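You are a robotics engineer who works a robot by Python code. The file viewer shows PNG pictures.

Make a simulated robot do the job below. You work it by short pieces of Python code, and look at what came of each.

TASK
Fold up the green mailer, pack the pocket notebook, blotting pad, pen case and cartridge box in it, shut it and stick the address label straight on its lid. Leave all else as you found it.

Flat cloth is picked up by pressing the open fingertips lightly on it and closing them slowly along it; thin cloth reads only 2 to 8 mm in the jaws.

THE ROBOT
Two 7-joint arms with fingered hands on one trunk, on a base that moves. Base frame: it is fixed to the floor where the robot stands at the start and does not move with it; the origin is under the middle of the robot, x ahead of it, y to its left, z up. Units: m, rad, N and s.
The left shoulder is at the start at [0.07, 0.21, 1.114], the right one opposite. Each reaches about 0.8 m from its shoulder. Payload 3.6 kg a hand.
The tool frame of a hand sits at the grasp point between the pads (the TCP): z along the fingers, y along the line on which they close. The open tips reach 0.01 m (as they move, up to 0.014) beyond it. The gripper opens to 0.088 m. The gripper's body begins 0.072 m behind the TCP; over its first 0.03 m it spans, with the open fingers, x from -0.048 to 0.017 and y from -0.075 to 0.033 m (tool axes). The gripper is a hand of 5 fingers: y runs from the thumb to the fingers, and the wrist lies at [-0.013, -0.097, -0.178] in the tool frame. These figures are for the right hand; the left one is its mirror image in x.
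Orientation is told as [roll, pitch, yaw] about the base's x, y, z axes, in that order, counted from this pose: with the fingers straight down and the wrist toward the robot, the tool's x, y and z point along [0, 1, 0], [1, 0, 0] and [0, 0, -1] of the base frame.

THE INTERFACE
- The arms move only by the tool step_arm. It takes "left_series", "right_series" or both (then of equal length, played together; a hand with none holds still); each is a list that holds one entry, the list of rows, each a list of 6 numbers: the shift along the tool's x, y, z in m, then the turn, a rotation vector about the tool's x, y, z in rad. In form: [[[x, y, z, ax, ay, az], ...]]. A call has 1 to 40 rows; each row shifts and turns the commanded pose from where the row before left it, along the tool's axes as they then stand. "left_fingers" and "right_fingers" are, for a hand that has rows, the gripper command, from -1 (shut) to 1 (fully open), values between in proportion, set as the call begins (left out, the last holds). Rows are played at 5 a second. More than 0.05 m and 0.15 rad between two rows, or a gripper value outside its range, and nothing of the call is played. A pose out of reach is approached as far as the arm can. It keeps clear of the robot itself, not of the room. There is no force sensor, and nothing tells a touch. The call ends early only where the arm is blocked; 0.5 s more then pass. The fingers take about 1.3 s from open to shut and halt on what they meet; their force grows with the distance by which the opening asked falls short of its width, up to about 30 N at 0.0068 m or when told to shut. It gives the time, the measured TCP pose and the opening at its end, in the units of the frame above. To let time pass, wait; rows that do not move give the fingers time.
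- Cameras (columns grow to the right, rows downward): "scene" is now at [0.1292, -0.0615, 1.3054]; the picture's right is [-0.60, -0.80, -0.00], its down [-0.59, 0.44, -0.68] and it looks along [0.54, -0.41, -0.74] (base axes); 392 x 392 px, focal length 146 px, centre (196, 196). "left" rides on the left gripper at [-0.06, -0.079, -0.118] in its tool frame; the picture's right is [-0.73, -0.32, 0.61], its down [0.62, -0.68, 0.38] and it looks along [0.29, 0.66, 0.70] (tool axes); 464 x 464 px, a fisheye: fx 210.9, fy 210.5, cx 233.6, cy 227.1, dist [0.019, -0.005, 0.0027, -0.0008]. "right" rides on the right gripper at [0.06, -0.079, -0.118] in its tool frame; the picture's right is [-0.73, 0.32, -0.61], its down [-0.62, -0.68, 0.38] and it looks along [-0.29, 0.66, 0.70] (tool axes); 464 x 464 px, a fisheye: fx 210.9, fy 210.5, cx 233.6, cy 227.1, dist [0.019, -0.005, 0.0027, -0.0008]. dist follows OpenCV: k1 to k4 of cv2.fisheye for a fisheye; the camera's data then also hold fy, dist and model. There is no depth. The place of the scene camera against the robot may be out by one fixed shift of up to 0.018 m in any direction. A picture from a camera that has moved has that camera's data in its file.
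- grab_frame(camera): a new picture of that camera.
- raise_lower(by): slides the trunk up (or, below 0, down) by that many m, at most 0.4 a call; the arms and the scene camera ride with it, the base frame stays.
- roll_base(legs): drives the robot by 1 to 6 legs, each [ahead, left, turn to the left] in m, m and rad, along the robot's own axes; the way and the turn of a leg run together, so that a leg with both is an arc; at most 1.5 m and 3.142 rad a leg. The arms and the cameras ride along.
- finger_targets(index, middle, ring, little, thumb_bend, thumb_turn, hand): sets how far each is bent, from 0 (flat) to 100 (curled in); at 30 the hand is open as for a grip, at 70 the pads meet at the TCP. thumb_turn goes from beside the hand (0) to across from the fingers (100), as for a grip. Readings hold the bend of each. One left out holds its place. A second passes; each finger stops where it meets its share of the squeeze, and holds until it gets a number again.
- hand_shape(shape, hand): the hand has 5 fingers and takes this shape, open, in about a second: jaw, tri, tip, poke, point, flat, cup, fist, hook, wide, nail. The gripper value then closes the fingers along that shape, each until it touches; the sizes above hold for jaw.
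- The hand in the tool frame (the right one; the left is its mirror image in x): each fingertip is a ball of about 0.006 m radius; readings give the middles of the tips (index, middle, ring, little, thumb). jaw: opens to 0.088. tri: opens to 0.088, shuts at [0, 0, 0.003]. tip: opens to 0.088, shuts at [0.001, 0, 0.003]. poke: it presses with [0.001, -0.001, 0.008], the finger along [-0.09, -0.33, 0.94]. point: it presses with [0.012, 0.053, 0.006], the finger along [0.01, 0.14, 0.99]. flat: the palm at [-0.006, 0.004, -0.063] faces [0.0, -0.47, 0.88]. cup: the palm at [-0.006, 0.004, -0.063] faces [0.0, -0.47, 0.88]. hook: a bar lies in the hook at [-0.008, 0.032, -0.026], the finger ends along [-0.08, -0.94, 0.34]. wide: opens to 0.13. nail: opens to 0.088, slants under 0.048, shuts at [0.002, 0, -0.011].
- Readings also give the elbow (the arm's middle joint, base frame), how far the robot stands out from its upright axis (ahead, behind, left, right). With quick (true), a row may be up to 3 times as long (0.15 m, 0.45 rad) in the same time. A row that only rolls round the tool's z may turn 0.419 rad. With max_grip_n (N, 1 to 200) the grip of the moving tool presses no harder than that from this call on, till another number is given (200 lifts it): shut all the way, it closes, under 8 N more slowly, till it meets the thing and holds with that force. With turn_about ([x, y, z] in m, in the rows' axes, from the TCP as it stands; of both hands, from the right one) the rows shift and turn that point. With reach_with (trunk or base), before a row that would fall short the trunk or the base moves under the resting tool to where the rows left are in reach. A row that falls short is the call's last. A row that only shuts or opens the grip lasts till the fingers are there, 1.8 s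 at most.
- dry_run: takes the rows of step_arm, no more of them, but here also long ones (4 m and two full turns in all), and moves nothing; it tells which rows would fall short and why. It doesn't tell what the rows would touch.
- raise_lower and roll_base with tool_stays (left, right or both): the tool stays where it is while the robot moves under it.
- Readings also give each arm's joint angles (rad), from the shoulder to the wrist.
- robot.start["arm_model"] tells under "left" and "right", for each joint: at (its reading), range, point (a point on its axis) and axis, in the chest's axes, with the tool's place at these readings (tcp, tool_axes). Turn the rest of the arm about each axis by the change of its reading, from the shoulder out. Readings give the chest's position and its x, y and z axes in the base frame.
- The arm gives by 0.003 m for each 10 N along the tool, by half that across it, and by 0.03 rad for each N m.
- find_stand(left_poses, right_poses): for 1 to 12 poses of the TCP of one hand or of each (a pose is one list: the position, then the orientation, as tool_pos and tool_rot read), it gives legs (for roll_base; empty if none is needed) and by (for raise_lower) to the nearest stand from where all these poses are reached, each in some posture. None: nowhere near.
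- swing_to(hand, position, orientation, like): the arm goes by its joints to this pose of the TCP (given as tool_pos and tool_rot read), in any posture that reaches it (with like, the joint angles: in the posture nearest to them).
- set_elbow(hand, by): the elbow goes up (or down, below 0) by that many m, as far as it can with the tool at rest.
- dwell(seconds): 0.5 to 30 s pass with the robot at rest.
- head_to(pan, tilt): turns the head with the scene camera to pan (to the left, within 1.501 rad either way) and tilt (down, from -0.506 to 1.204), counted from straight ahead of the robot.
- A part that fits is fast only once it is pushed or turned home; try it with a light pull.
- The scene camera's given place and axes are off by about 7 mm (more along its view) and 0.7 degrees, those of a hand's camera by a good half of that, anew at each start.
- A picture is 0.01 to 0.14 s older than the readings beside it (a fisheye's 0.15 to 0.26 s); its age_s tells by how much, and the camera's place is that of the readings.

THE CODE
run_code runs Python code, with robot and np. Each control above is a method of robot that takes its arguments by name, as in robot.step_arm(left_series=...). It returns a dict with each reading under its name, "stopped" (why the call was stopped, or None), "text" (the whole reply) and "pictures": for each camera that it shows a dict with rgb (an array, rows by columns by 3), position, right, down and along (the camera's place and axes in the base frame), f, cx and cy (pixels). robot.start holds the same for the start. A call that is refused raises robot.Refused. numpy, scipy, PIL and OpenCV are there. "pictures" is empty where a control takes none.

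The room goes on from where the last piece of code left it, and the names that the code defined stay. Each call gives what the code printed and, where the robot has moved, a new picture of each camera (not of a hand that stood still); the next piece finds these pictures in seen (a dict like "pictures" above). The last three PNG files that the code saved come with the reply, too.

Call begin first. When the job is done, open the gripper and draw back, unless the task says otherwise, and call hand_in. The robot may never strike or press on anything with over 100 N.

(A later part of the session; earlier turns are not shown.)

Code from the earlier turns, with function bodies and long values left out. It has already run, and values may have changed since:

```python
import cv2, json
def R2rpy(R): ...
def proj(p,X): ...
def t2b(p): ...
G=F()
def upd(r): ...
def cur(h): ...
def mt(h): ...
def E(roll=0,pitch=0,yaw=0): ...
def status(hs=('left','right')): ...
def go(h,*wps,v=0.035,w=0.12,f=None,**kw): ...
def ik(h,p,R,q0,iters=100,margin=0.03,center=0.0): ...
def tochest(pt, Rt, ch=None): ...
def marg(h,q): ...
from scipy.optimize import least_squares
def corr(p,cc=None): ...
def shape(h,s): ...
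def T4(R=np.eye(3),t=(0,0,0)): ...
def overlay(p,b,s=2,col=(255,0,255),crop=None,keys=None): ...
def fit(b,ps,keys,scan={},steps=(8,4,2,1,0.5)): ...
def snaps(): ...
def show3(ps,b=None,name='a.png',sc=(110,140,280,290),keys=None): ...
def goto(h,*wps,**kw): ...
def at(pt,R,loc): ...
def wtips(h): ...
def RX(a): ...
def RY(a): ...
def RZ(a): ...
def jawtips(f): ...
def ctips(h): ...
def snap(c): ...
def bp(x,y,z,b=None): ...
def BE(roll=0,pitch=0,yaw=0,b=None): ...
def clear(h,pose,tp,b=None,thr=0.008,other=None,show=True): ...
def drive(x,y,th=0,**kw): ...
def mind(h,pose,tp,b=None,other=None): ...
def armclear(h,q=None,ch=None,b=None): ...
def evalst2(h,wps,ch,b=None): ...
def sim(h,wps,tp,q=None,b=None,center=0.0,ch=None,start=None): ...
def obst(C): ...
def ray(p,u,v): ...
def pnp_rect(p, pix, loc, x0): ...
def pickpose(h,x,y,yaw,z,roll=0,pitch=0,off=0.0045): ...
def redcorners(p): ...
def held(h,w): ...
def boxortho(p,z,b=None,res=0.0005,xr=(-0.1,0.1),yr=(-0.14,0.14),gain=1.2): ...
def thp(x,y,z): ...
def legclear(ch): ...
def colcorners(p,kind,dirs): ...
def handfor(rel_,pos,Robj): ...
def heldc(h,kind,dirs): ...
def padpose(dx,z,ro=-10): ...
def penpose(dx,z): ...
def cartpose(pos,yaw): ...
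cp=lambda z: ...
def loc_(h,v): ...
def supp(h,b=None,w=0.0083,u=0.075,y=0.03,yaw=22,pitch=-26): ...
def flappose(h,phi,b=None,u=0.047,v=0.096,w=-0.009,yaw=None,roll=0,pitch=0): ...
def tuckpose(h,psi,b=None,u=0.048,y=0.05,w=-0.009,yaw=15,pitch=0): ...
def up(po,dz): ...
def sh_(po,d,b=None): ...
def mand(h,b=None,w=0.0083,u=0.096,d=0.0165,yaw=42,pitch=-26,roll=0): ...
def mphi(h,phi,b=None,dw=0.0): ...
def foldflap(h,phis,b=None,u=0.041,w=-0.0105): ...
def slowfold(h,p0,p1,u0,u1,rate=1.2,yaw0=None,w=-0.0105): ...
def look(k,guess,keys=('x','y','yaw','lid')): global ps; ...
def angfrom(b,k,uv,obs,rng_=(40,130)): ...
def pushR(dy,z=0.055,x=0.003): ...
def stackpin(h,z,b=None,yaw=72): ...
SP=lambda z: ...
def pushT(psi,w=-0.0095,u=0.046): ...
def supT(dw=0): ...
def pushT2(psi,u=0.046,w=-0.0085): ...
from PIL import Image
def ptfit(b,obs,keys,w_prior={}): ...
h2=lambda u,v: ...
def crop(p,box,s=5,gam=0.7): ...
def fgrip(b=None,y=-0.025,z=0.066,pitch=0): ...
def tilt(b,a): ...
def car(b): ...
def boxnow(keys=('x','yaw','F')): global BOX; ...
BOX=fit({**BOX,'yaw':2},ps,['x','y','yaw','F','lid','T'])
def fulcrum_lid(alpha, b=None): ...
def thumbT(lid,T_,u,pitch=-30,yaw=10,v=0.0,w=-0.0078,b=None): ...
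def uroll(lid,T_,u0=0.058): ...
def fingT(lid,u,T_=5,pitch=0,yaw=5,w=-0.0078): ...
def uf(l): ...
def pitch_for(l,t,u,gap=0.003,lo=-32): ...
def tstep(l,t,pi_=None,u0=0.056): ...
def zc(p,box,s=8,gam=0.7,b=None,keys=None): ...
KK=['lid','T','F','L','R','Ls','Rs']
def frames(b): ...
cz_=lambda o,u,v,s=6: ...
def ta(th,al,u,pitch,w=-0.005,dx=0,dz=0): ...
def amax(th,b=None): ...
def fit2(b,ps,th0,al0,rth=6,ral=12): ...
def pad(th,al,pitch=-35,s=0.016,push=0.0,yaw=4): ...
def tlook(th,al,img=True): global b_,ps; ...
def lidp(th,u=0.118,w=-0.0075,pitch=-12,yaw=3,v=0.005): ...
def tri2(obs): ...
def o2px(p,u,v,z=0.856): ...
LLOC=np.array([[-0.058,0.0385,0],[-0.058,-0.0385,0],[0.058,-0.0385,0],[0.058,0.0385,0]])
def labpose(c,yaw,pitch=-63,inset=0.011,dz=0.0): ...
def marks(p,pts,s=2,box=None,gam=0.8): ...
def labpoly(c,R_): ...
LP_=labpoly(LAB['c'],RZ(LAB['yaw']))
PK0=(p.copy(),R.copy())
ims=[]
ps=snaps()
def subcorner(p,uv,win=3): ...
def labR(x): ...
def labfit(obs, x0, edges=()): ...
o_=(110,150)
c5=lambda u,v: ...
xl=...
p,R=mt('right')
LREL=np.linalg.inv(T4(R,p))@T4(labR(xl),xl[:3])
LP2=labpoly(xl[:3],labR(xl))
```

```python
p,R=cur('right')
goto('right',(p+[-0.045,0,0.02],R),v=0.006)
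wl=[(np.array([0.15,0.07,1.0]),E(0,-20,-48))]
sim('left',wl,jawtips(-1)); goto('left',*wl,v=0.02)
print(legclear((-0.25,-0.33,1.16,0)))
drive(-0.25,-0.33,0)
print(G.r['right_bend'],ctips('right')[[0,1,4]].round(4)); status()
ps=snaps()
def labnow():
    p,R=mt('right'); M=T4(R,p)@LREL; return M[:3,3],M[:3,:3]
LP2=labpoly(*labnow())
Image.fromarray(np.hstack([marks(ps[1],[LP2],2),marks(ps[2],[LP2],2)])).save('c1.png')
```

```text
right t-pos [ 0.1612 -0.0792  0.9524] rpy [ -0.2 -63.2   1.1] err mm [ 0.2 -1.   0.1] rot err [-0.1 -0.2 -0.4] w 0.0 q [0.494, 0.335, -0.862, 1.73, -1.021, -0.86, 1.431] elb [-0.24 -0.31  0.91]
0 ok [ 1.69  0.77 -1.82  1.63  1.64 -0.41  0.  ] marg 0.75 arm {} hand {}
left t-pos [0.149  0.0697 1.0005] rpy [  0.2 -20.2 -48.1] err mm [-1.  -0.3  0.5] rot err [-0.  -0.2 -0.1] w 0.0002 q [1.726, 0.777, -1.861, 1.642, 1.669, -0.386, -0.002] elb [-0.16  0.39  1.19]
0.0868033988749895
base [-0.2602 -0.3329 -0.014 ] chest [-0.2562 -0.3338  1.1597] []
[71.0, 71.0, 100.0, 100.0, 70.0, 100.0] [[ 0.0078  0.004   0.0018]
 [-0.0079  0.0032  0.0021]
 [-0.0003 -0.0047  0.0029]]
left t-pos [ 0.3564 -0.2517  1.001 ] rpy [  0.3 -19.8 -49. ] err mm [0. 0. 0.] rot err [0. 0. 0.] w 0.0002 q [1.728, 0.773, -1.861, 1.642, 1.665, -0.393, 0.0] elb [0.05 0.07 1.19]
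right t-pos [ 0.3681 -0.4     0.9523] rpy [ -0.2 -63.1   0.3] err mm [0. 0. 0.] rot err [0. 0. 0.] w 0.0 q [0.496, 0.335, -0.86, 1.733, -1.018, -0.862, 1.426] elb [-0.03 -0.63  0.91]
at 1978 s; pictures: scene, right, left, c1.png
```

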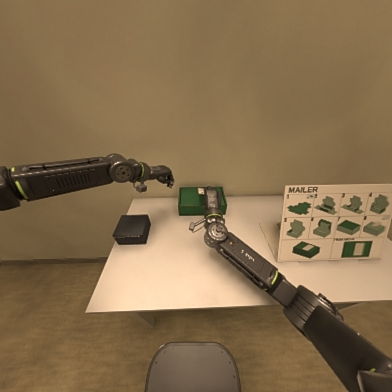

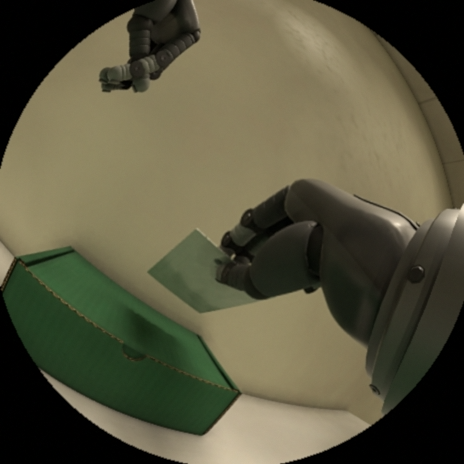

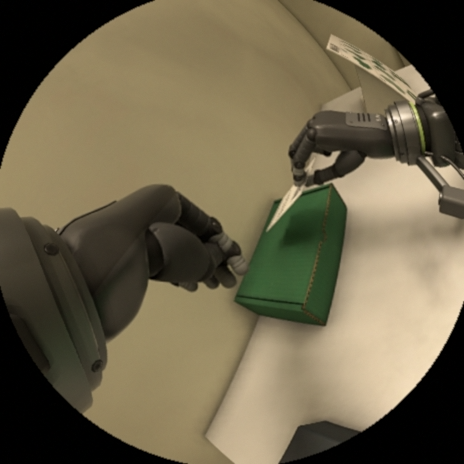

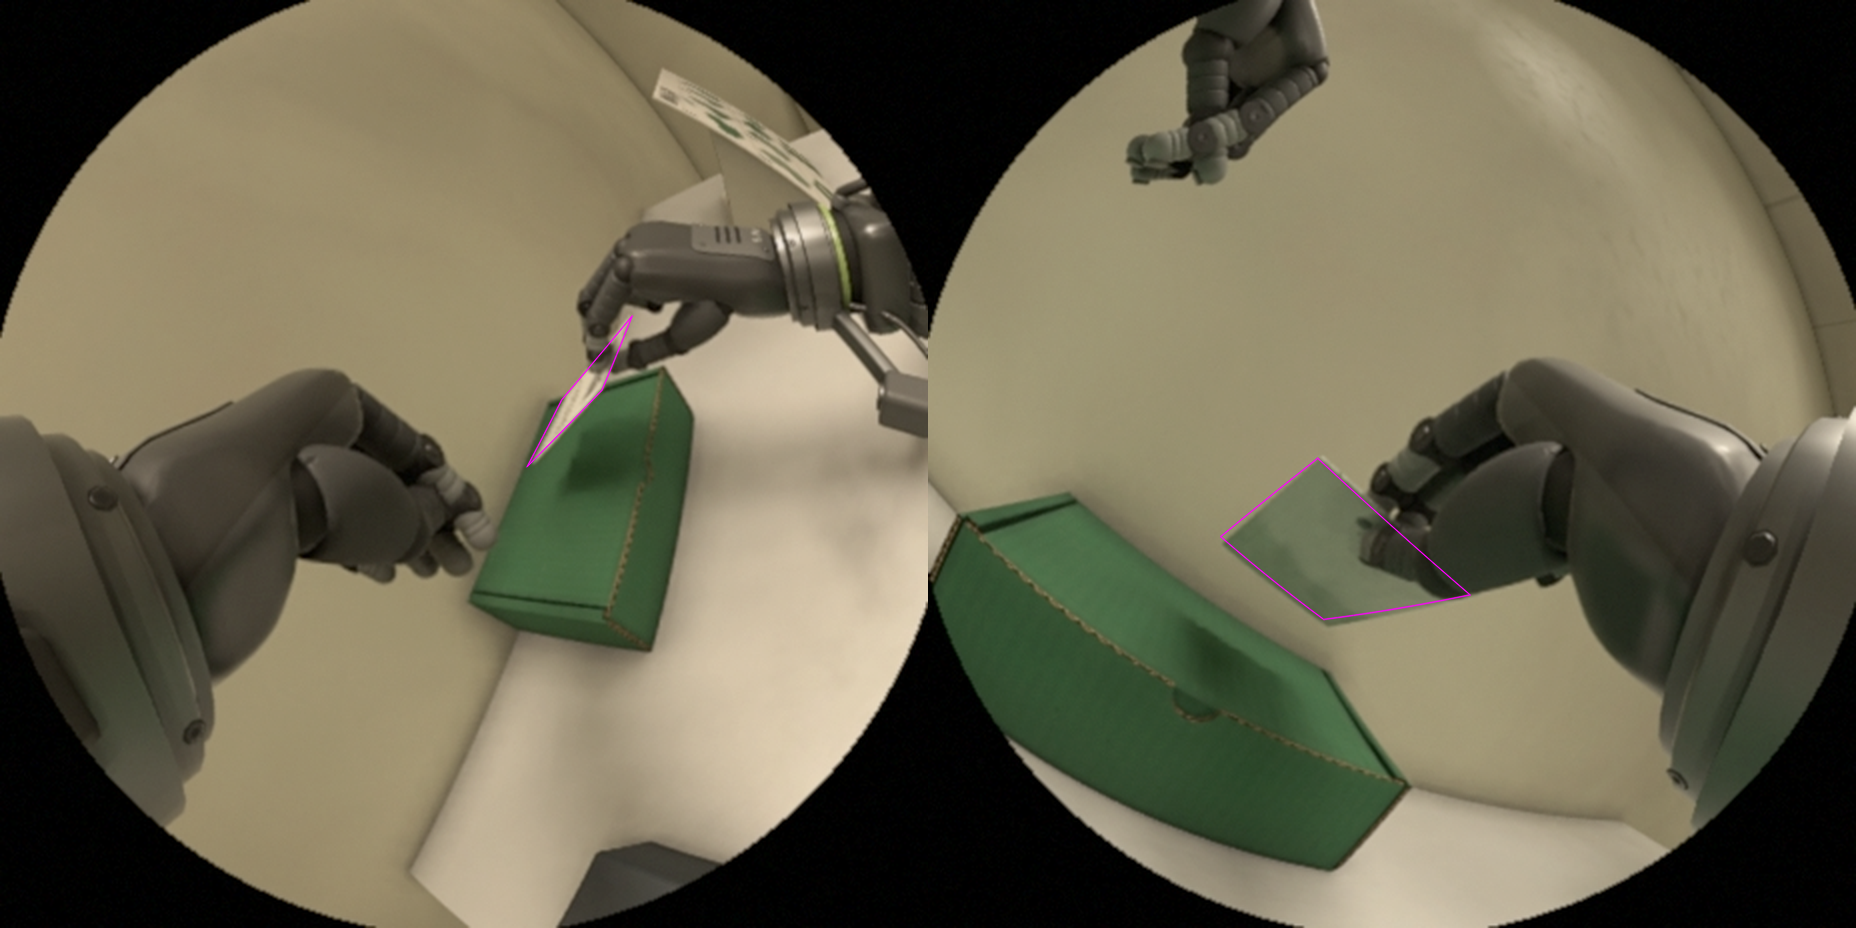

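```python
shape('left','poke'); upd(robot.dwell(seconds=0.6)); POK=ctips('left').copy(); print(POK.round(4),G.r['left_bend'])
ps=snaps()
BOXc=fit(BOX,ps,['x','y','yaw','z'])
for p_ in ps[1:]: fit(BOX,[p_],['x','y','yaw'])
show3(ps,BOXc,sc=(140,160,280,300),keys=KK)
def labtarget(tilt_,gap=0.0,xf=0.060,y=-0.008,yaw=0,zl=0.0745,b=None):
    b=b or BOX; R_=RZ(b['yaw']+yaw)@RY(tilt_); far=bp(xf,y,zl+gap,b); return far-R_@np.array([0.058,0,0]),R_
def handforlab(c,R_): 
    M=T4(R_,c)@np.linalg.inv(LREL); return (M[:3,3],M[:3,:3])
hv=handforlab(*labtarget(24,0.008)); print(hv[0],np.degrees(R2rpy(hv[1])))
c_,R_=labtarget(9.5); pin_=c_+R_@np.array([-0.0456,0.004,0]); lo=at(pin_,hv[1],[0,-0.0004,0.003]); print(lo[0])
TRIc=ctips('right').copy()
clear('right',lo,TRIc,BOX,thr=0.02)
sim('right',[hv,lo,sh_(lo,[-0.05,0,0])],TRIc)
for yw_,pit_,xb in ((-45,-25,0.028),(-55,-25,0.025),(-55,-15,0.02),(-40,-30,0.03)):
    pn=at(bp(xb,-0.008,0.0745+0.005+0.006),BE(0,pit_,yw_),loc_('left',POK[0])); print(yw_,pit_,xb,pn[0].round(3),end=' ')
    clear('left',pn,POK,BOX,thr=0.03,other=('right',lo,TRIc)); sim('left',[up(pn,0.06),pn],POK)
```

```text
[[ 0.0028 -0.0022  0.0012]
 [-0.0079 -0.0024 -0.0389]
 [-0.0202 -0.0061 -0.046 ]
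 [-0.031  -0.0071 -0.0517]
 [ 0.0073 -0.0017 -0.0318]] [72.0, 93.0, 95.0, 96.0, 100.0, 98.0]
fit {'x': 0.4638, 'y': -0.3851, 'yaw': 0.95, 'z': 0.7789} cost 5781
fit {'x': 0.4653, 'y': -0.3842, 'yaw': 1.1} cost 1601
fit {'x': 0.4593, 'y': -0.386, 'yaw': 2.6} cost 2657
[ 0.4266 -0.391   0.9088] [-10.6629 -65.0711  12.7935]
[ 0.4189 -0.3911  0.8757]
F: thumb 0 | lid: thumb 0, thumb_tip 7, index_tip 15, middle_tip 15 | T: thumb 1, thumb_tip 20
0 ok [ 0.61  0.25 -0.91  1.32 -1.31 -0.7   1.78] marg 0.61 arm {'box': 82, 'table': 69} hand {'F': 34, 'lid': 33, 'T': 35}
1 ok [ 0.59  0.24 -0.95  1.24 -1.42 -0.73  1.91] marg 0.64 arm {'box': 80, 'table': 40} hand {'table': 38, 'F': 0, 'lid': 0, 'T': 1}
2 ok [ 0.46  0.31 -0.94  1.47 -1.38 -0.78  1.78] marg 0.63 arm {'box': 97, 'table': 40} hand {'table': 38, 'F': 1, 'lid': 4, 'T': 4}
-45 -25 0.028 [ 0.495 -0.392  0.87 ] wall: little 19, ring 22, palm 23, middle 25 | lid: index_tip 4, index 11, thumb 26, middle 29 | hand: camera 12, thumb 16
0 ok [ 1.35 -0.08 -1.38  0.33  2.01 -0.47 -0.81] marg 0.29 arm {'wall': 85} hand {'wall': 19}
1 FAIL [ 1.23 -0.22 -0.89  0.09  1.82 -0.5  -1.19] marg 0.05 arm {'box': 55, 'wall': 87} hand {'wall': 19, 'B': 38, 'lid': 4}
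-55 -25 0.025 [ 0.492 -0.393  0.87 ] wall: little 18, palm 20, ring 23, middle 29 | lid: index_tip 4, index 11, thumb 26, middle 29 | hand: thumb 21
0 FAIL [ 1.25 -0.03 -1.04  0.46  1.76 -0.65 -0.95] marg 0.32 arm {'wall': 84} hand {'wall': 18}
1 FAIL [ 1.11 -0.06 -0.89  0.46  1.65 -0.63 -1.06] marg 0.34 arm {'box': 54} hand {'wall': 18, 'lid': 4}
-55 -15 0.02 [ 0.487 -0.393  0.87 ] wall: palm 17, little 18, ring 24 | lid: index_tip 4, index 11, middle 29 | hand: thumb 20
0 FAIL [ 1.39 -0.21 -1.17  0.08  1.86 -0.8  -1.  ] marg 0.05 arm {'wall': 86} hand {'wall': 17}
1 FAIL [ 1.27 -0.22 -1.06  0.08  1.79 -0.73 -1.1 ] marg 0.05 arm {'box': 66, 'wall': 99} hand {'wall': 17, 'lid': 4}
-40 -30 0.03 [ 0.496 -0.392  0.87 ] wall: little 23, ring 23, middle 25, palm 29 | lid: index_tip 4, index 11, thumb 22, middle 28 | hand: camera 4, thumb 13
0 ok [ 1.35  0.04 -1.57  0.61  1.8  -0.24 -0.38] marg 0.45 arm {'wall': 96} hand {'wall': 23}
1 FAIL [ 1.21 -0.16 -1.09  0.19  2.04 -0.33 -1.17] marg 0.16 arm {'box': 59, 'wall': 96} hand {'wall': 23, 'B': 36, 'lid': 4}
at 1980 s; pictures: scene, a.png, s_a.png
```

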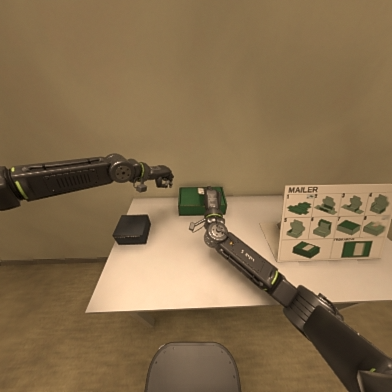

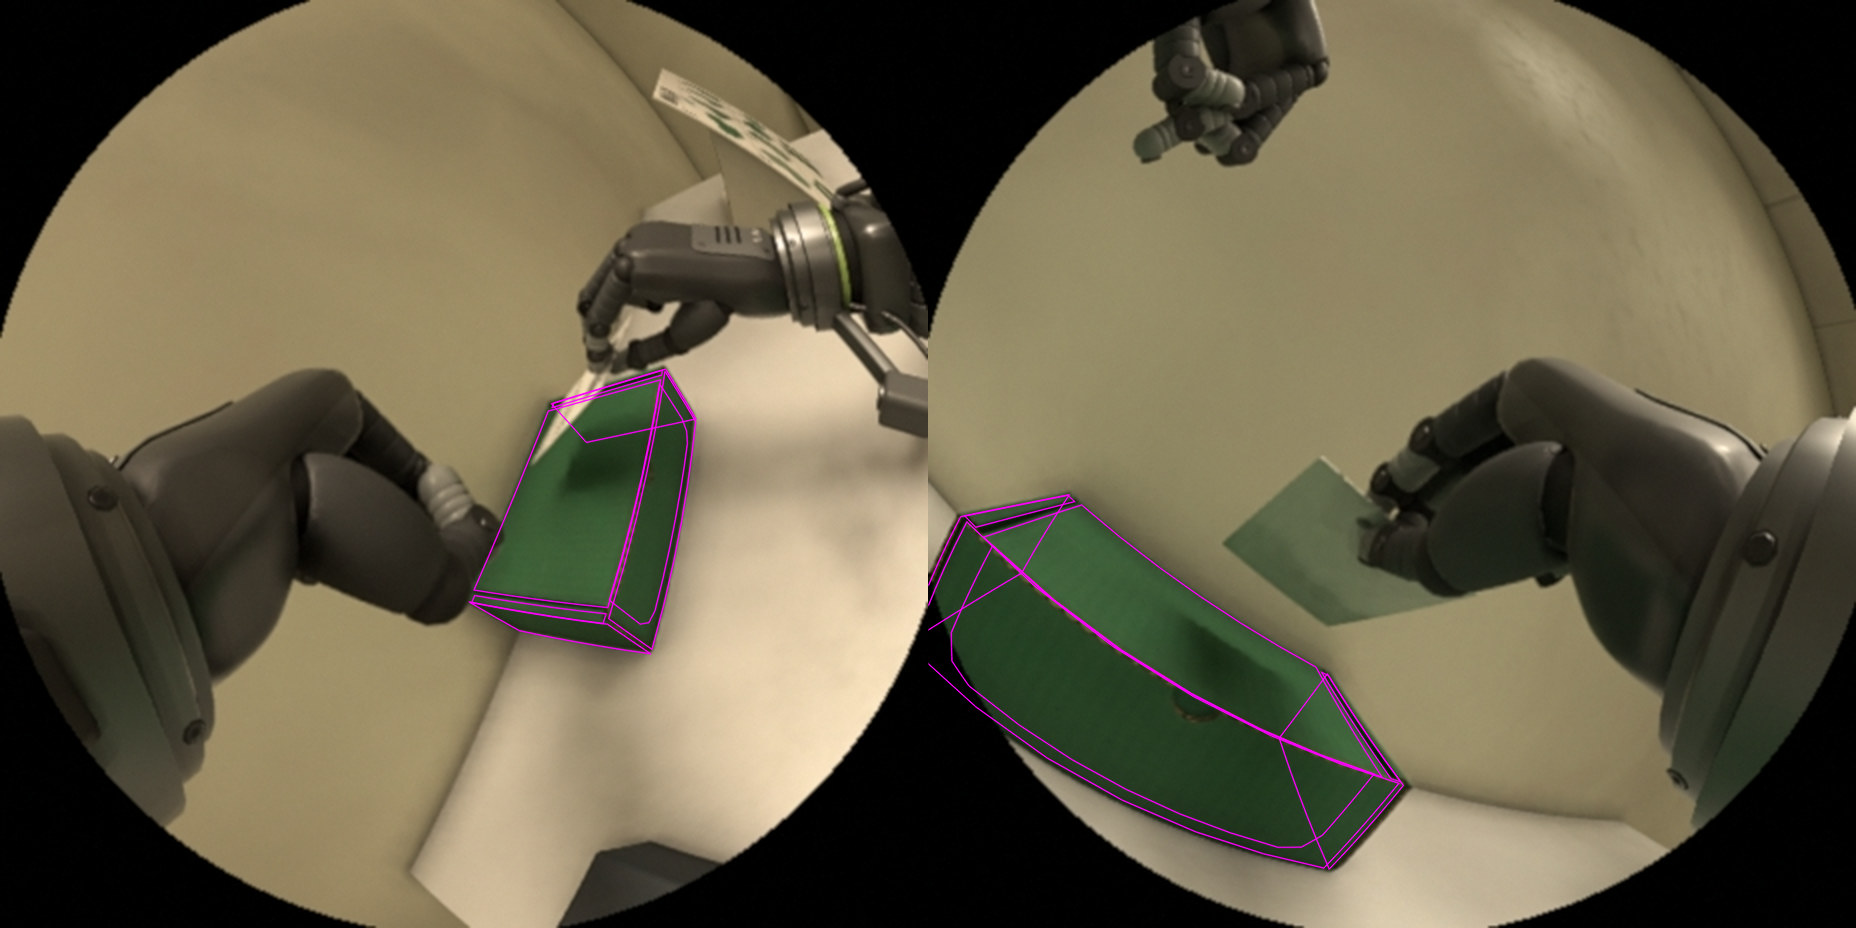

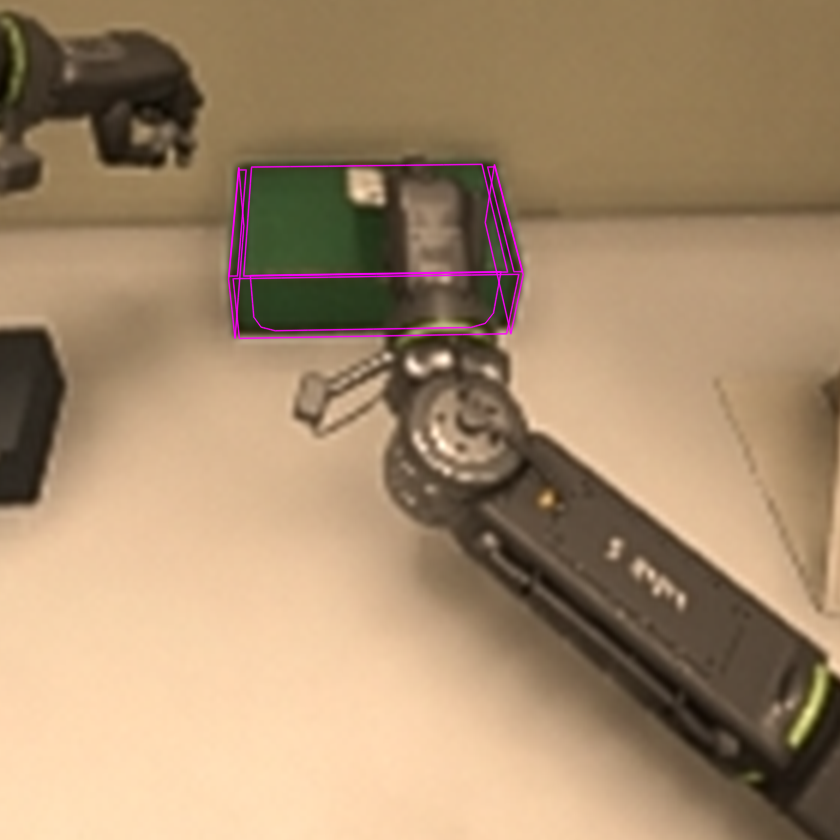

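```python
pn=at(bp(0.025,-0.008,0.0745+0.005+0.006),BE(0,-25,-52),loc_('left',POK[0]))
pn2=at(bp(0.045,-0.008,0.0745+0.006),BE(0,-35,-35),loc_('left',POK[0]))
out=[]
for bx in (-0.24,-0.21):
  for by in (-0.29,-0.33):
    for th in (0,-0.15,-0.3):
        ch=(bx,by,1.16,th)
        if legclear(ch)<0.035: continue
        eL=evalst2('left',[up(pn,0.06),pn,pn2],ch,BOX); 
        q=np.array(G.r['right_joint angles']); ms=[];cs=[]
        for po in (hv,lo,sh_(lo,[-0.06,0,0.02])):
            q,ok=ik('right',*tochest(*po,ch),q,center=0.0,iters=100); ms.append(round(float(marg('right',q)),2) if ok else -1); cs.append(armclear('right',q,ch,BOX))
        print(ch,'leg %.3f'%legclear(ch),'L',eL and (eL[1],eL[3][1].round(2)),'R',ms,{k:min(c[k] for c in cs) for k in ('card','table')})
```

```text
(-0.24, -0.29, 1.16, 0) leg 0.066 L None R [0.74, 0.72, 0.67] {'card': 134, 'table': 40}
(-0.24, -0.29, 1.16, -0.15) leg 0.048 L ([0.57, 0.54, 0.31], array([ 1.29,  0.14, -1.63,  0.59,  2.31, -0.32, -0.92])) R [0.61, 0.6, 0.7] {'card': 148, 'table': 40}
(-0.24, -0.29, 1.16, -0.3) leg 0.063 L ([0.91, 0.88, 0.73], array([ 1.25,  0.47, -1.56,  0.95,  1.74, -0.24, -0.36])) R [0.43, 0.42, 0.55] {'card': 161, 'table': 40}
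(-0.24, -0.33, 1.16, 0) leg 0.078 L None R [0.69, 0.68, 0.63] {'card': 124, 'table': 40}
(-0.24, -0.33, 1.16, -0.15) leg 0.077 L ([0.39, 0.4, 0.31], array([ 1.32,  0.27, -1.72,  0.73,  2.46, -0.29, -1.  ])) R [0.52, 0.51, 0.61] {'card': 139, 'table': 40}
(-0.24, -0.33, 1.16, -0.3) leg 0.101 L ([0.57, 0.63, 0.28], array([ 1.35,  0.57, -1.78,  1.03,  2.24, -0.15, -0.7 ])) R [0.34, 0.33, 0.46] {'card': 154, 'table': 40}
(-0.21, -0.29, 1.16, 0) leg 0.036 L ([0.42, 0.33, 0.28], array([ 1.3 , -0.07, -1.71,  0.5 ,  2.44, -0.33, -1.  ])) R [0.7, 0.68, 0.62] {'card': 121, 'table': 40}
(-0.21, -0.29, 1.16, -0.3) leg 0.054 L ([0.48, 0.63, 0.88], array([ 1.44,  0.53, -1.94,  1.17,  0.79, -0.07,  0.87])) R [0.49, 0.49, 0.61] {'card': 150, 'table': 40}
(-0.21, -0.33, 1.16, 0) leg 0.053 L ([0.42, 0.43, 0.31], array([ 1.32,  0.08, -1.74,  0.68,  2.43, -0.3 , -0.98])) R [0.66, 0.64, 0.58] {'card': 110, 'table': 40}
(-0.21, -0.33, 1.16, -0.15) leg 0.064 L ([0.86, 0.8, 0.68], array([ 1.25,  0.4 , -1.56,  1.01,  1.73, -0.25, -0.38])) R [0.57, 0.57, 0.66] {'card': 126, 'table': 40}
(-0.21, -0.33, 1.16, -0.3) leg 0.092 L ([0.45, 0.61, 0.96], array([ 1.45,  0.64, -1.96,  1.24,  0.99, -0.04,  0.65])) R [0.4, 0.4, 0.52] {'card': 141, 'table': 40}
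at 1980 s; pictures: none, as the robot has not moved
```

```python
p,R=cur('right'); goto('right',(p+[-0.025,0.02,0],R),v=0.006)
drive(-0.215,-0.33,-0.15); status()
VL_=(np.array([0.41,-0.27,0.97]),E(0,-15,-55))
sim('left',[VL_],POK); print(mind('left',VL_,POK,other=('right',hv,TRIc))['hand'])
goto('left',VL_,v=0.015)
hv2=handforlab(*labtarget(24,0.03))
sim('right',[sh_(hv2,[-0.03,0,0.01]),hv2],TRIc)
goto('right',sh_(hv2,[-0.03,0,0.01]),hv2,v=0.006,w=0.04)
ps=snaps(); LP2=labpoly(*labnow())
Image.fromarray(np.hstack([marks(ps[1],[LP2],5,(190,110,370,310)),marks(ps[2],[LP2],5,(110,150,310,350))])).save('c1.png')
print(G.r['right_bend'],ctips('right')[[0,1,4]].round(4))
```

```text
right t-pos [ 0.3416 -0.3786  0.9522] rpy [ -0.1 -63.1   0.3] err mm [-1.6  1.4 -0.1] rot err [0.1 0.  0.1] w 0.0 q [0.452, 0.298, -0.888, 1.789, -1.052, -0.916, 1.382] elb [-0.05 -0.61  0.9 ]
base [-0.2145 -0.3321 -0.153 ] chest [-0.2117 -0.3312  1.1583] []
left t-pos [ 0.406  -0.3365  1.0011] rpy [  0.3 -19.8 -57.2] err mm [0. 0. 0.] rot err [0. 0. 0.] w 0.0002 q [1.728, 0.773, -1.861, 1.641, 1.665, -0.393, 0.0] elb [0.15 0.02 1.19]
right t-pos [ 0.3743 -0.4599  0.9514] rpy [ -0.2 -63.1  -7.7] err mm [0. 0. 0.] rot err [0. 0. 0.] w 0.0 q [0.452, 0.298, -0.888, 1.787, -1.052, -0.916, 1.384] elb [-0.04 -0.64  0.9 ]
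0 ok [ 1.68  0.88 -1.85  1.62  1.77 -0.47 -0.18] marg 0.71 arm {} hand {}
94
left t-pos [ 0.4093 -0.269   0.9697] rpy [  0.1 -14.8 -54.7] err mm [-0.7  1.  -0.3] rot err [0.2 0.1 0.4] w 0.0002 q [1.667, 0.897, -1.833, 1.635, 1.742, -0.48, -0.157] elb [0.13 0.05 1.17]
0 ok [ 0.54  0.23 -0.98  1.61 -1.15 -0.74  1.49] marg 0.54 arm {'table': 60} hand {}
1 ok [ 0.6   0.18 -0.97  1.45 -1.22 -0.69  1.61] marg 0.58 arm {'box': 93, 'table': 65} hand {}
right t-pos [ 0.4262 -0.3921  0.9297] rpy [-10.4 -65.1  12.6] err mm [-0.4 -1.1 -1.1] rot err [ 0.1 -0.   0.1] w 0.0 q [0.592, 0.175, -0.974, 1.45, -1.223, -0.691, 1.607] elb [ 0.   -0.6   0.91]
[70.0, 71.0, 100.0, 100.0, 70.0, 100.0] [[ 0.0066  0.005   0.0034]
 [-0.0081  0.0046  0.0019]
 [-0.0003 -0.0047  0.0029]]
at 1993 s; pictures: scene, right, left, c1.png
```

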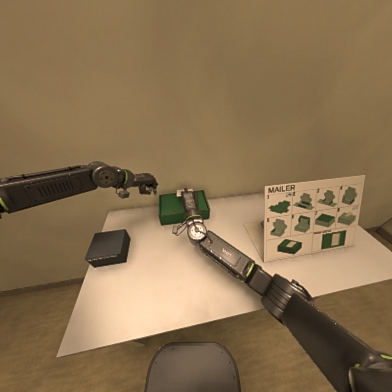

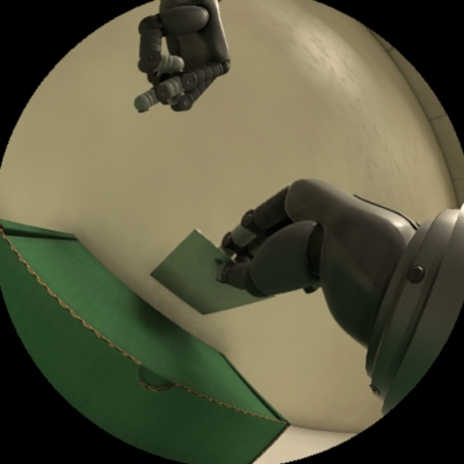

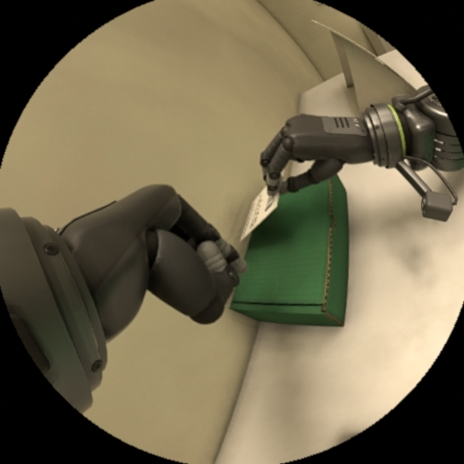

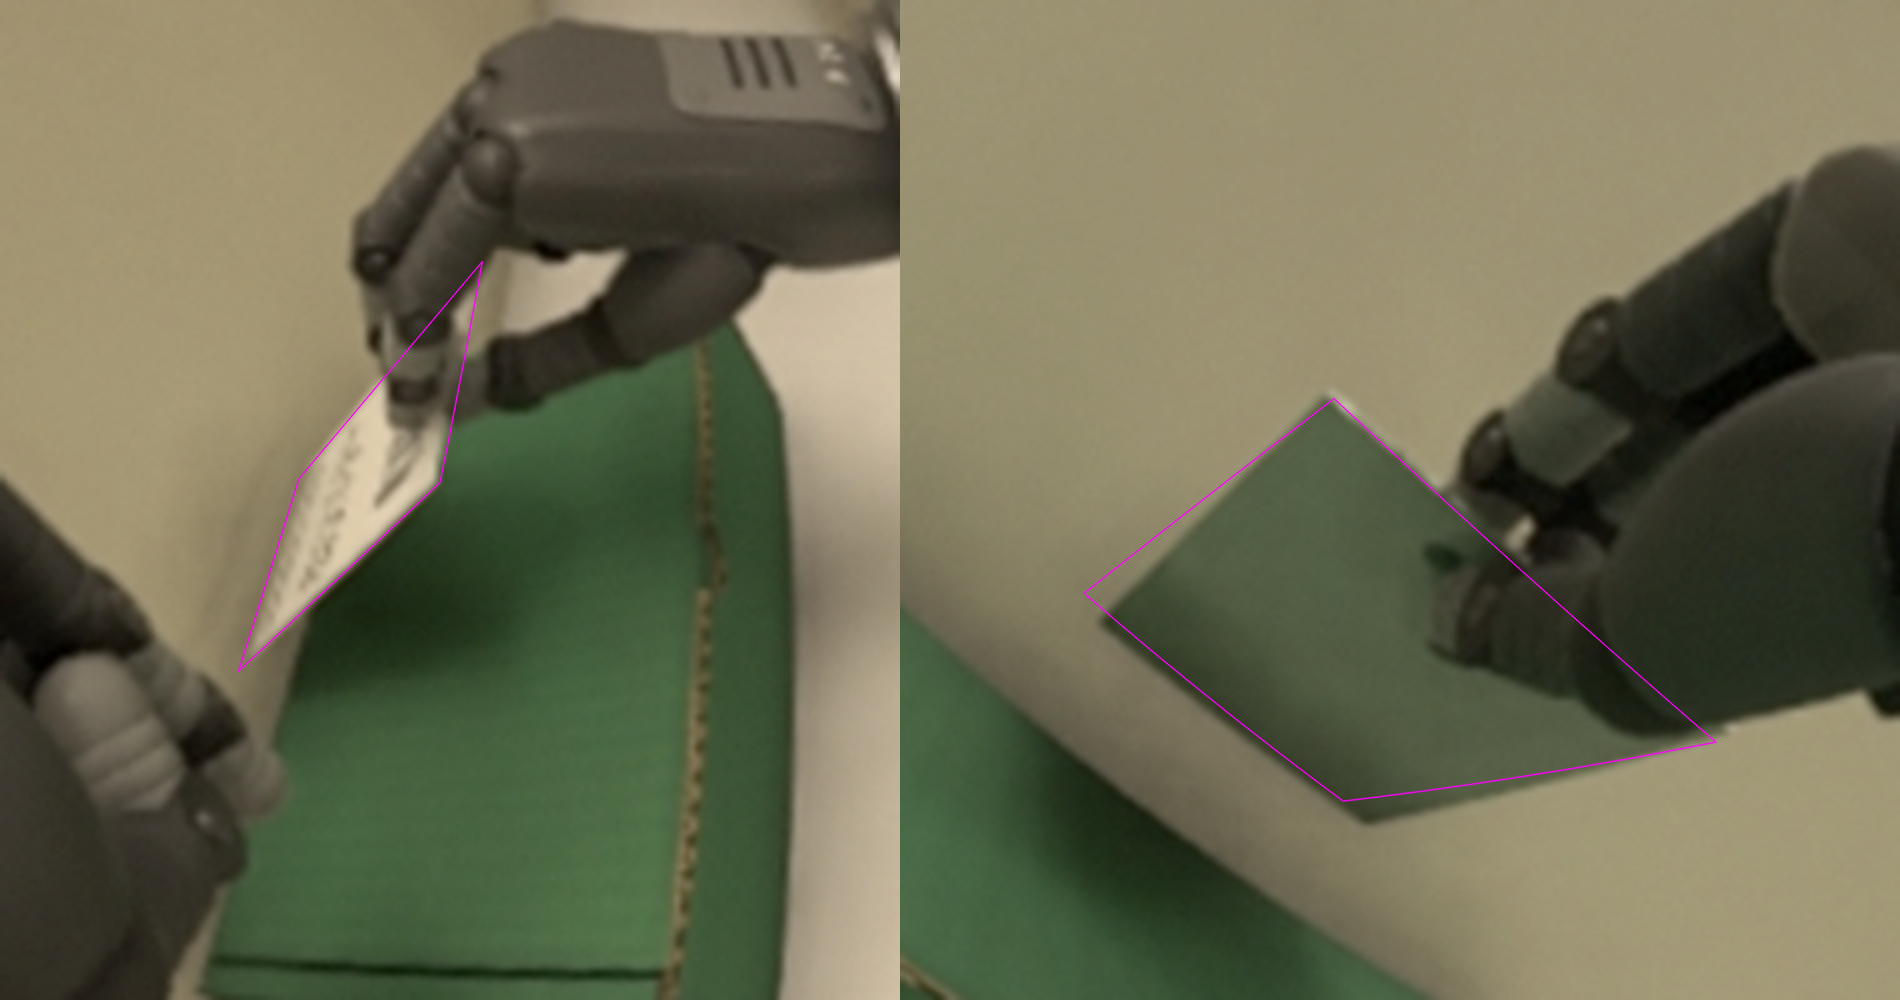

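```python
oL=(190,110); cl=lambda u,v:cz_(oL,u,v,5)
x0_=np.r_[labnow()[0],0,26,1]
obsR=[(ps[2],c5(430,391),0),(ps[2],c5(199,622),3),(ps[2],c5(466,826),2),(ps[2],c5(828,732),1)]
obsL=[(ps[1],cl(242,672),3),(ps[1],cl(441,490),0),(ps[1],cl(299,478),2)]
xr_=labfit(obsR,x0_); xl=labfit(obsR+obsL,x0_)
for p_ in ps[1:]: fit(BOX,[p_],['x','y','z','yaw'])
BOXc=fit(BOX,ps,['x','y','yaw','z'])
print('tips in label',((wtips('right')-xl[:3])@labR(xl))[[0,1,4]].round(4))
Mi=np.linalg.inv(frames(BOX)['base']); print((np.c_[LLOC@labR(xl).T+xl[:3],np.ones(4)]@Mi.T)[:,:3].round(4))
Image.fromarray(np.hstack([overlay(ps[1],BOX,2,keys=KK),overlay(ps[2],BOX,2,keys=KK)])).save('a.png')
```

```text
label [ 0.4695 -0.3979  0.9092 -0.7447 25.8259 -2.5756] res [-0.1  0.1  0.2 -0.1 -0.2  0.1  0.1 -0.1]
label [ 0.4693 -0.3969  0.9092 -1.3924 25.3363 -1.4844] res [-0.5  0.9 -1.2 -1.2 -1.3 -1.6 -0.3 -0.1  1.2 -2.1 -1.3 -0.8  2.2 -2.3]
fit {'x': 0.4647, 'y': -0.386, 'z': 0.7771, 'yaw': 1.4} cost 2551
fit {'x': 0.4611, 'y': -0.3848, 'z': 0.7801, 'yaw': 1.4} cost 4403
fit {'x': 0.4635, 'y': -0.3845, 'yaw': 1.4, 'z': 0.7798} cost 8844
tips in label [[-0.0448  0.0108  0.0047]
 [-0.0457 -0.0039  0.0054]
 [-0.0449  0.0032 -0.0045]]
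[[-0.0453  0.0302  0.1506]
 [-0.0483 -0.0468  0.1524]
 [ 0.0564 -0.0521  0.1027]
 [ 0.0595  0.0249  0.101 ]]
at 1993 s; pictures: a.png
```

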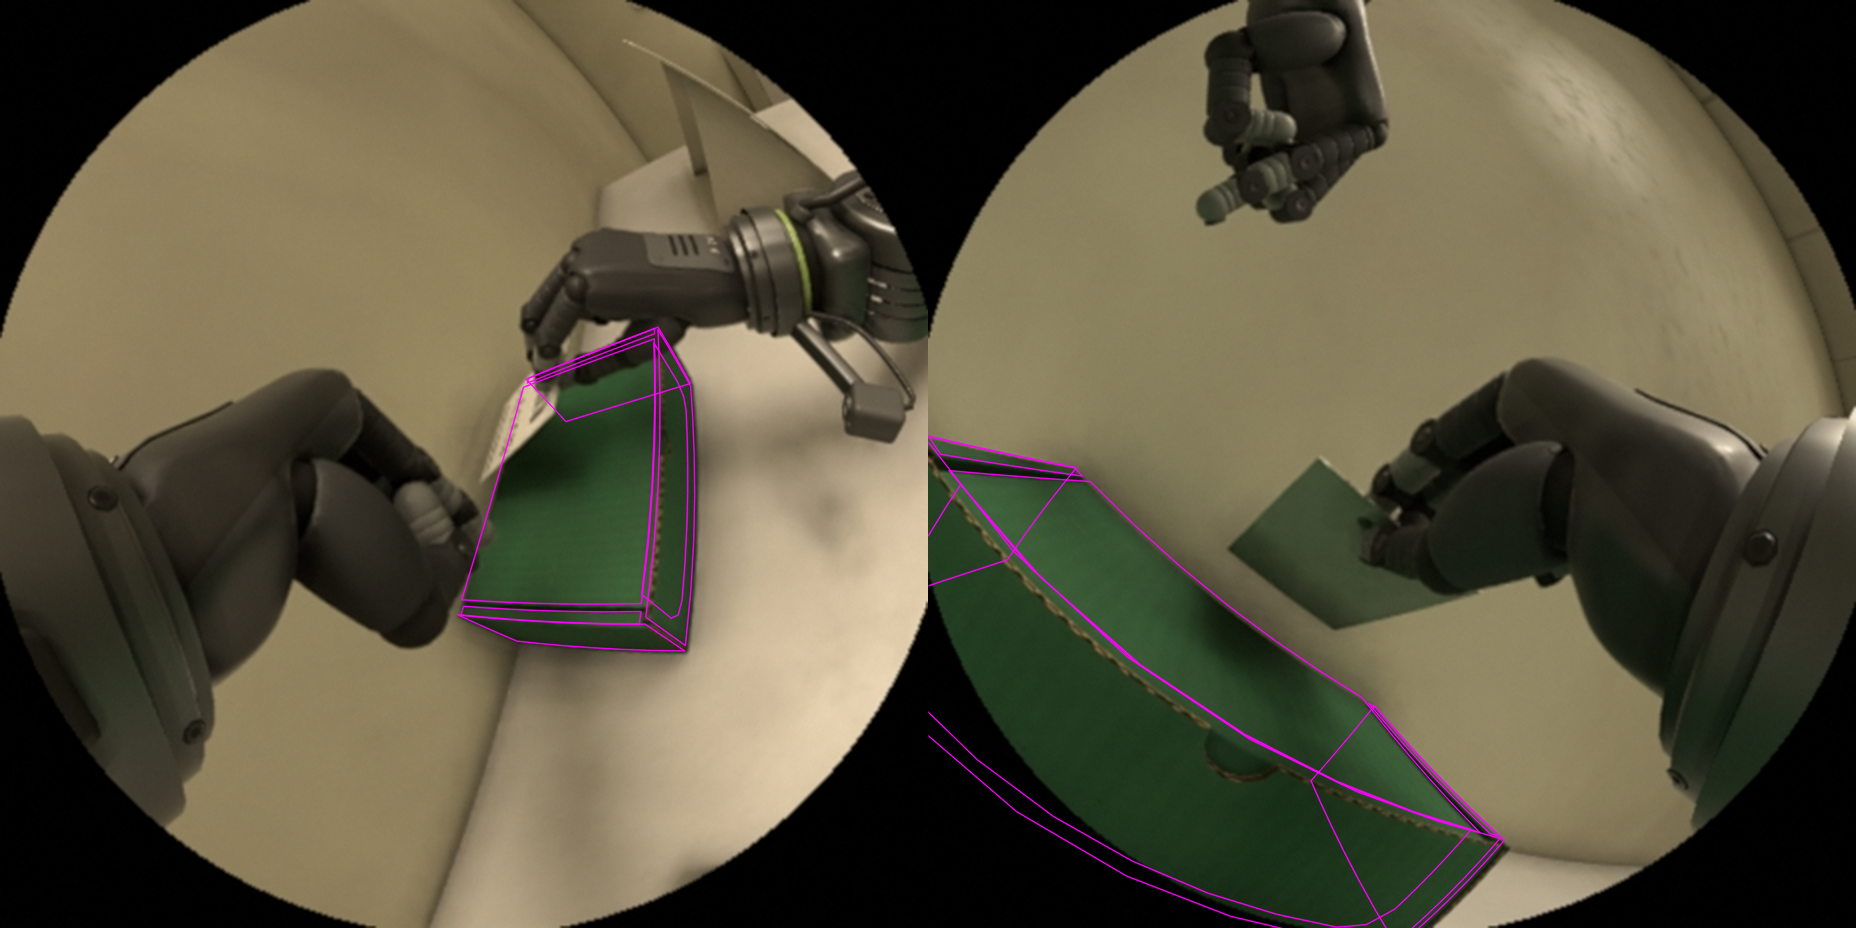

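```python
BOX.update(z=0.780,x=0.463,y=-0.385,F=89)
xm=(xr_*2+xl)/3
p,R=mt('right'); LREL=np.linalg.inv(T4(R,p))@T4(labR(xm),xm[:3])
hv=handforlab(*labtarget(25,0.006,xf=0.058,zl=0.075)); print(hv[0],np.degrees(R2rpy(hv[1])))
goto('right',hv,v=0.004,w=0.03)
ps=snaps(); LP2=labpoly(*labnow())
Image.fromarray(np.hstack([marks(ps[1],[LP2],5,(190,110,370,310)),marks(ps[2],[LP2],5,(110,150,310,350))])).save('c1.png')
Image.fromarray(np.hstack([marks(ps[1],[],5,(190,110,370,310)),marks(ps[2],[],5,(110,150,310,350))])).save('c2.png')
```

```text
[ 0.4249 -0.3902  0.9056] [ -8.716  -65.9967  14.2994]
right t-pos [ 0.4235 -0.3905  0.9075] rpy [ -9.1 -66.1  14.6] err mm [-1.4 -0.4  1.9] rot err [-0.1 -0.2 -0.1] w 0.0 q [0.586, 0.188, -1.005, 1.384, -1.368, -0.653, 1.808] elb [-0.   -0.61  0.91]
at 1996 s; pictures: scene, right, c1.png, c2.png
```

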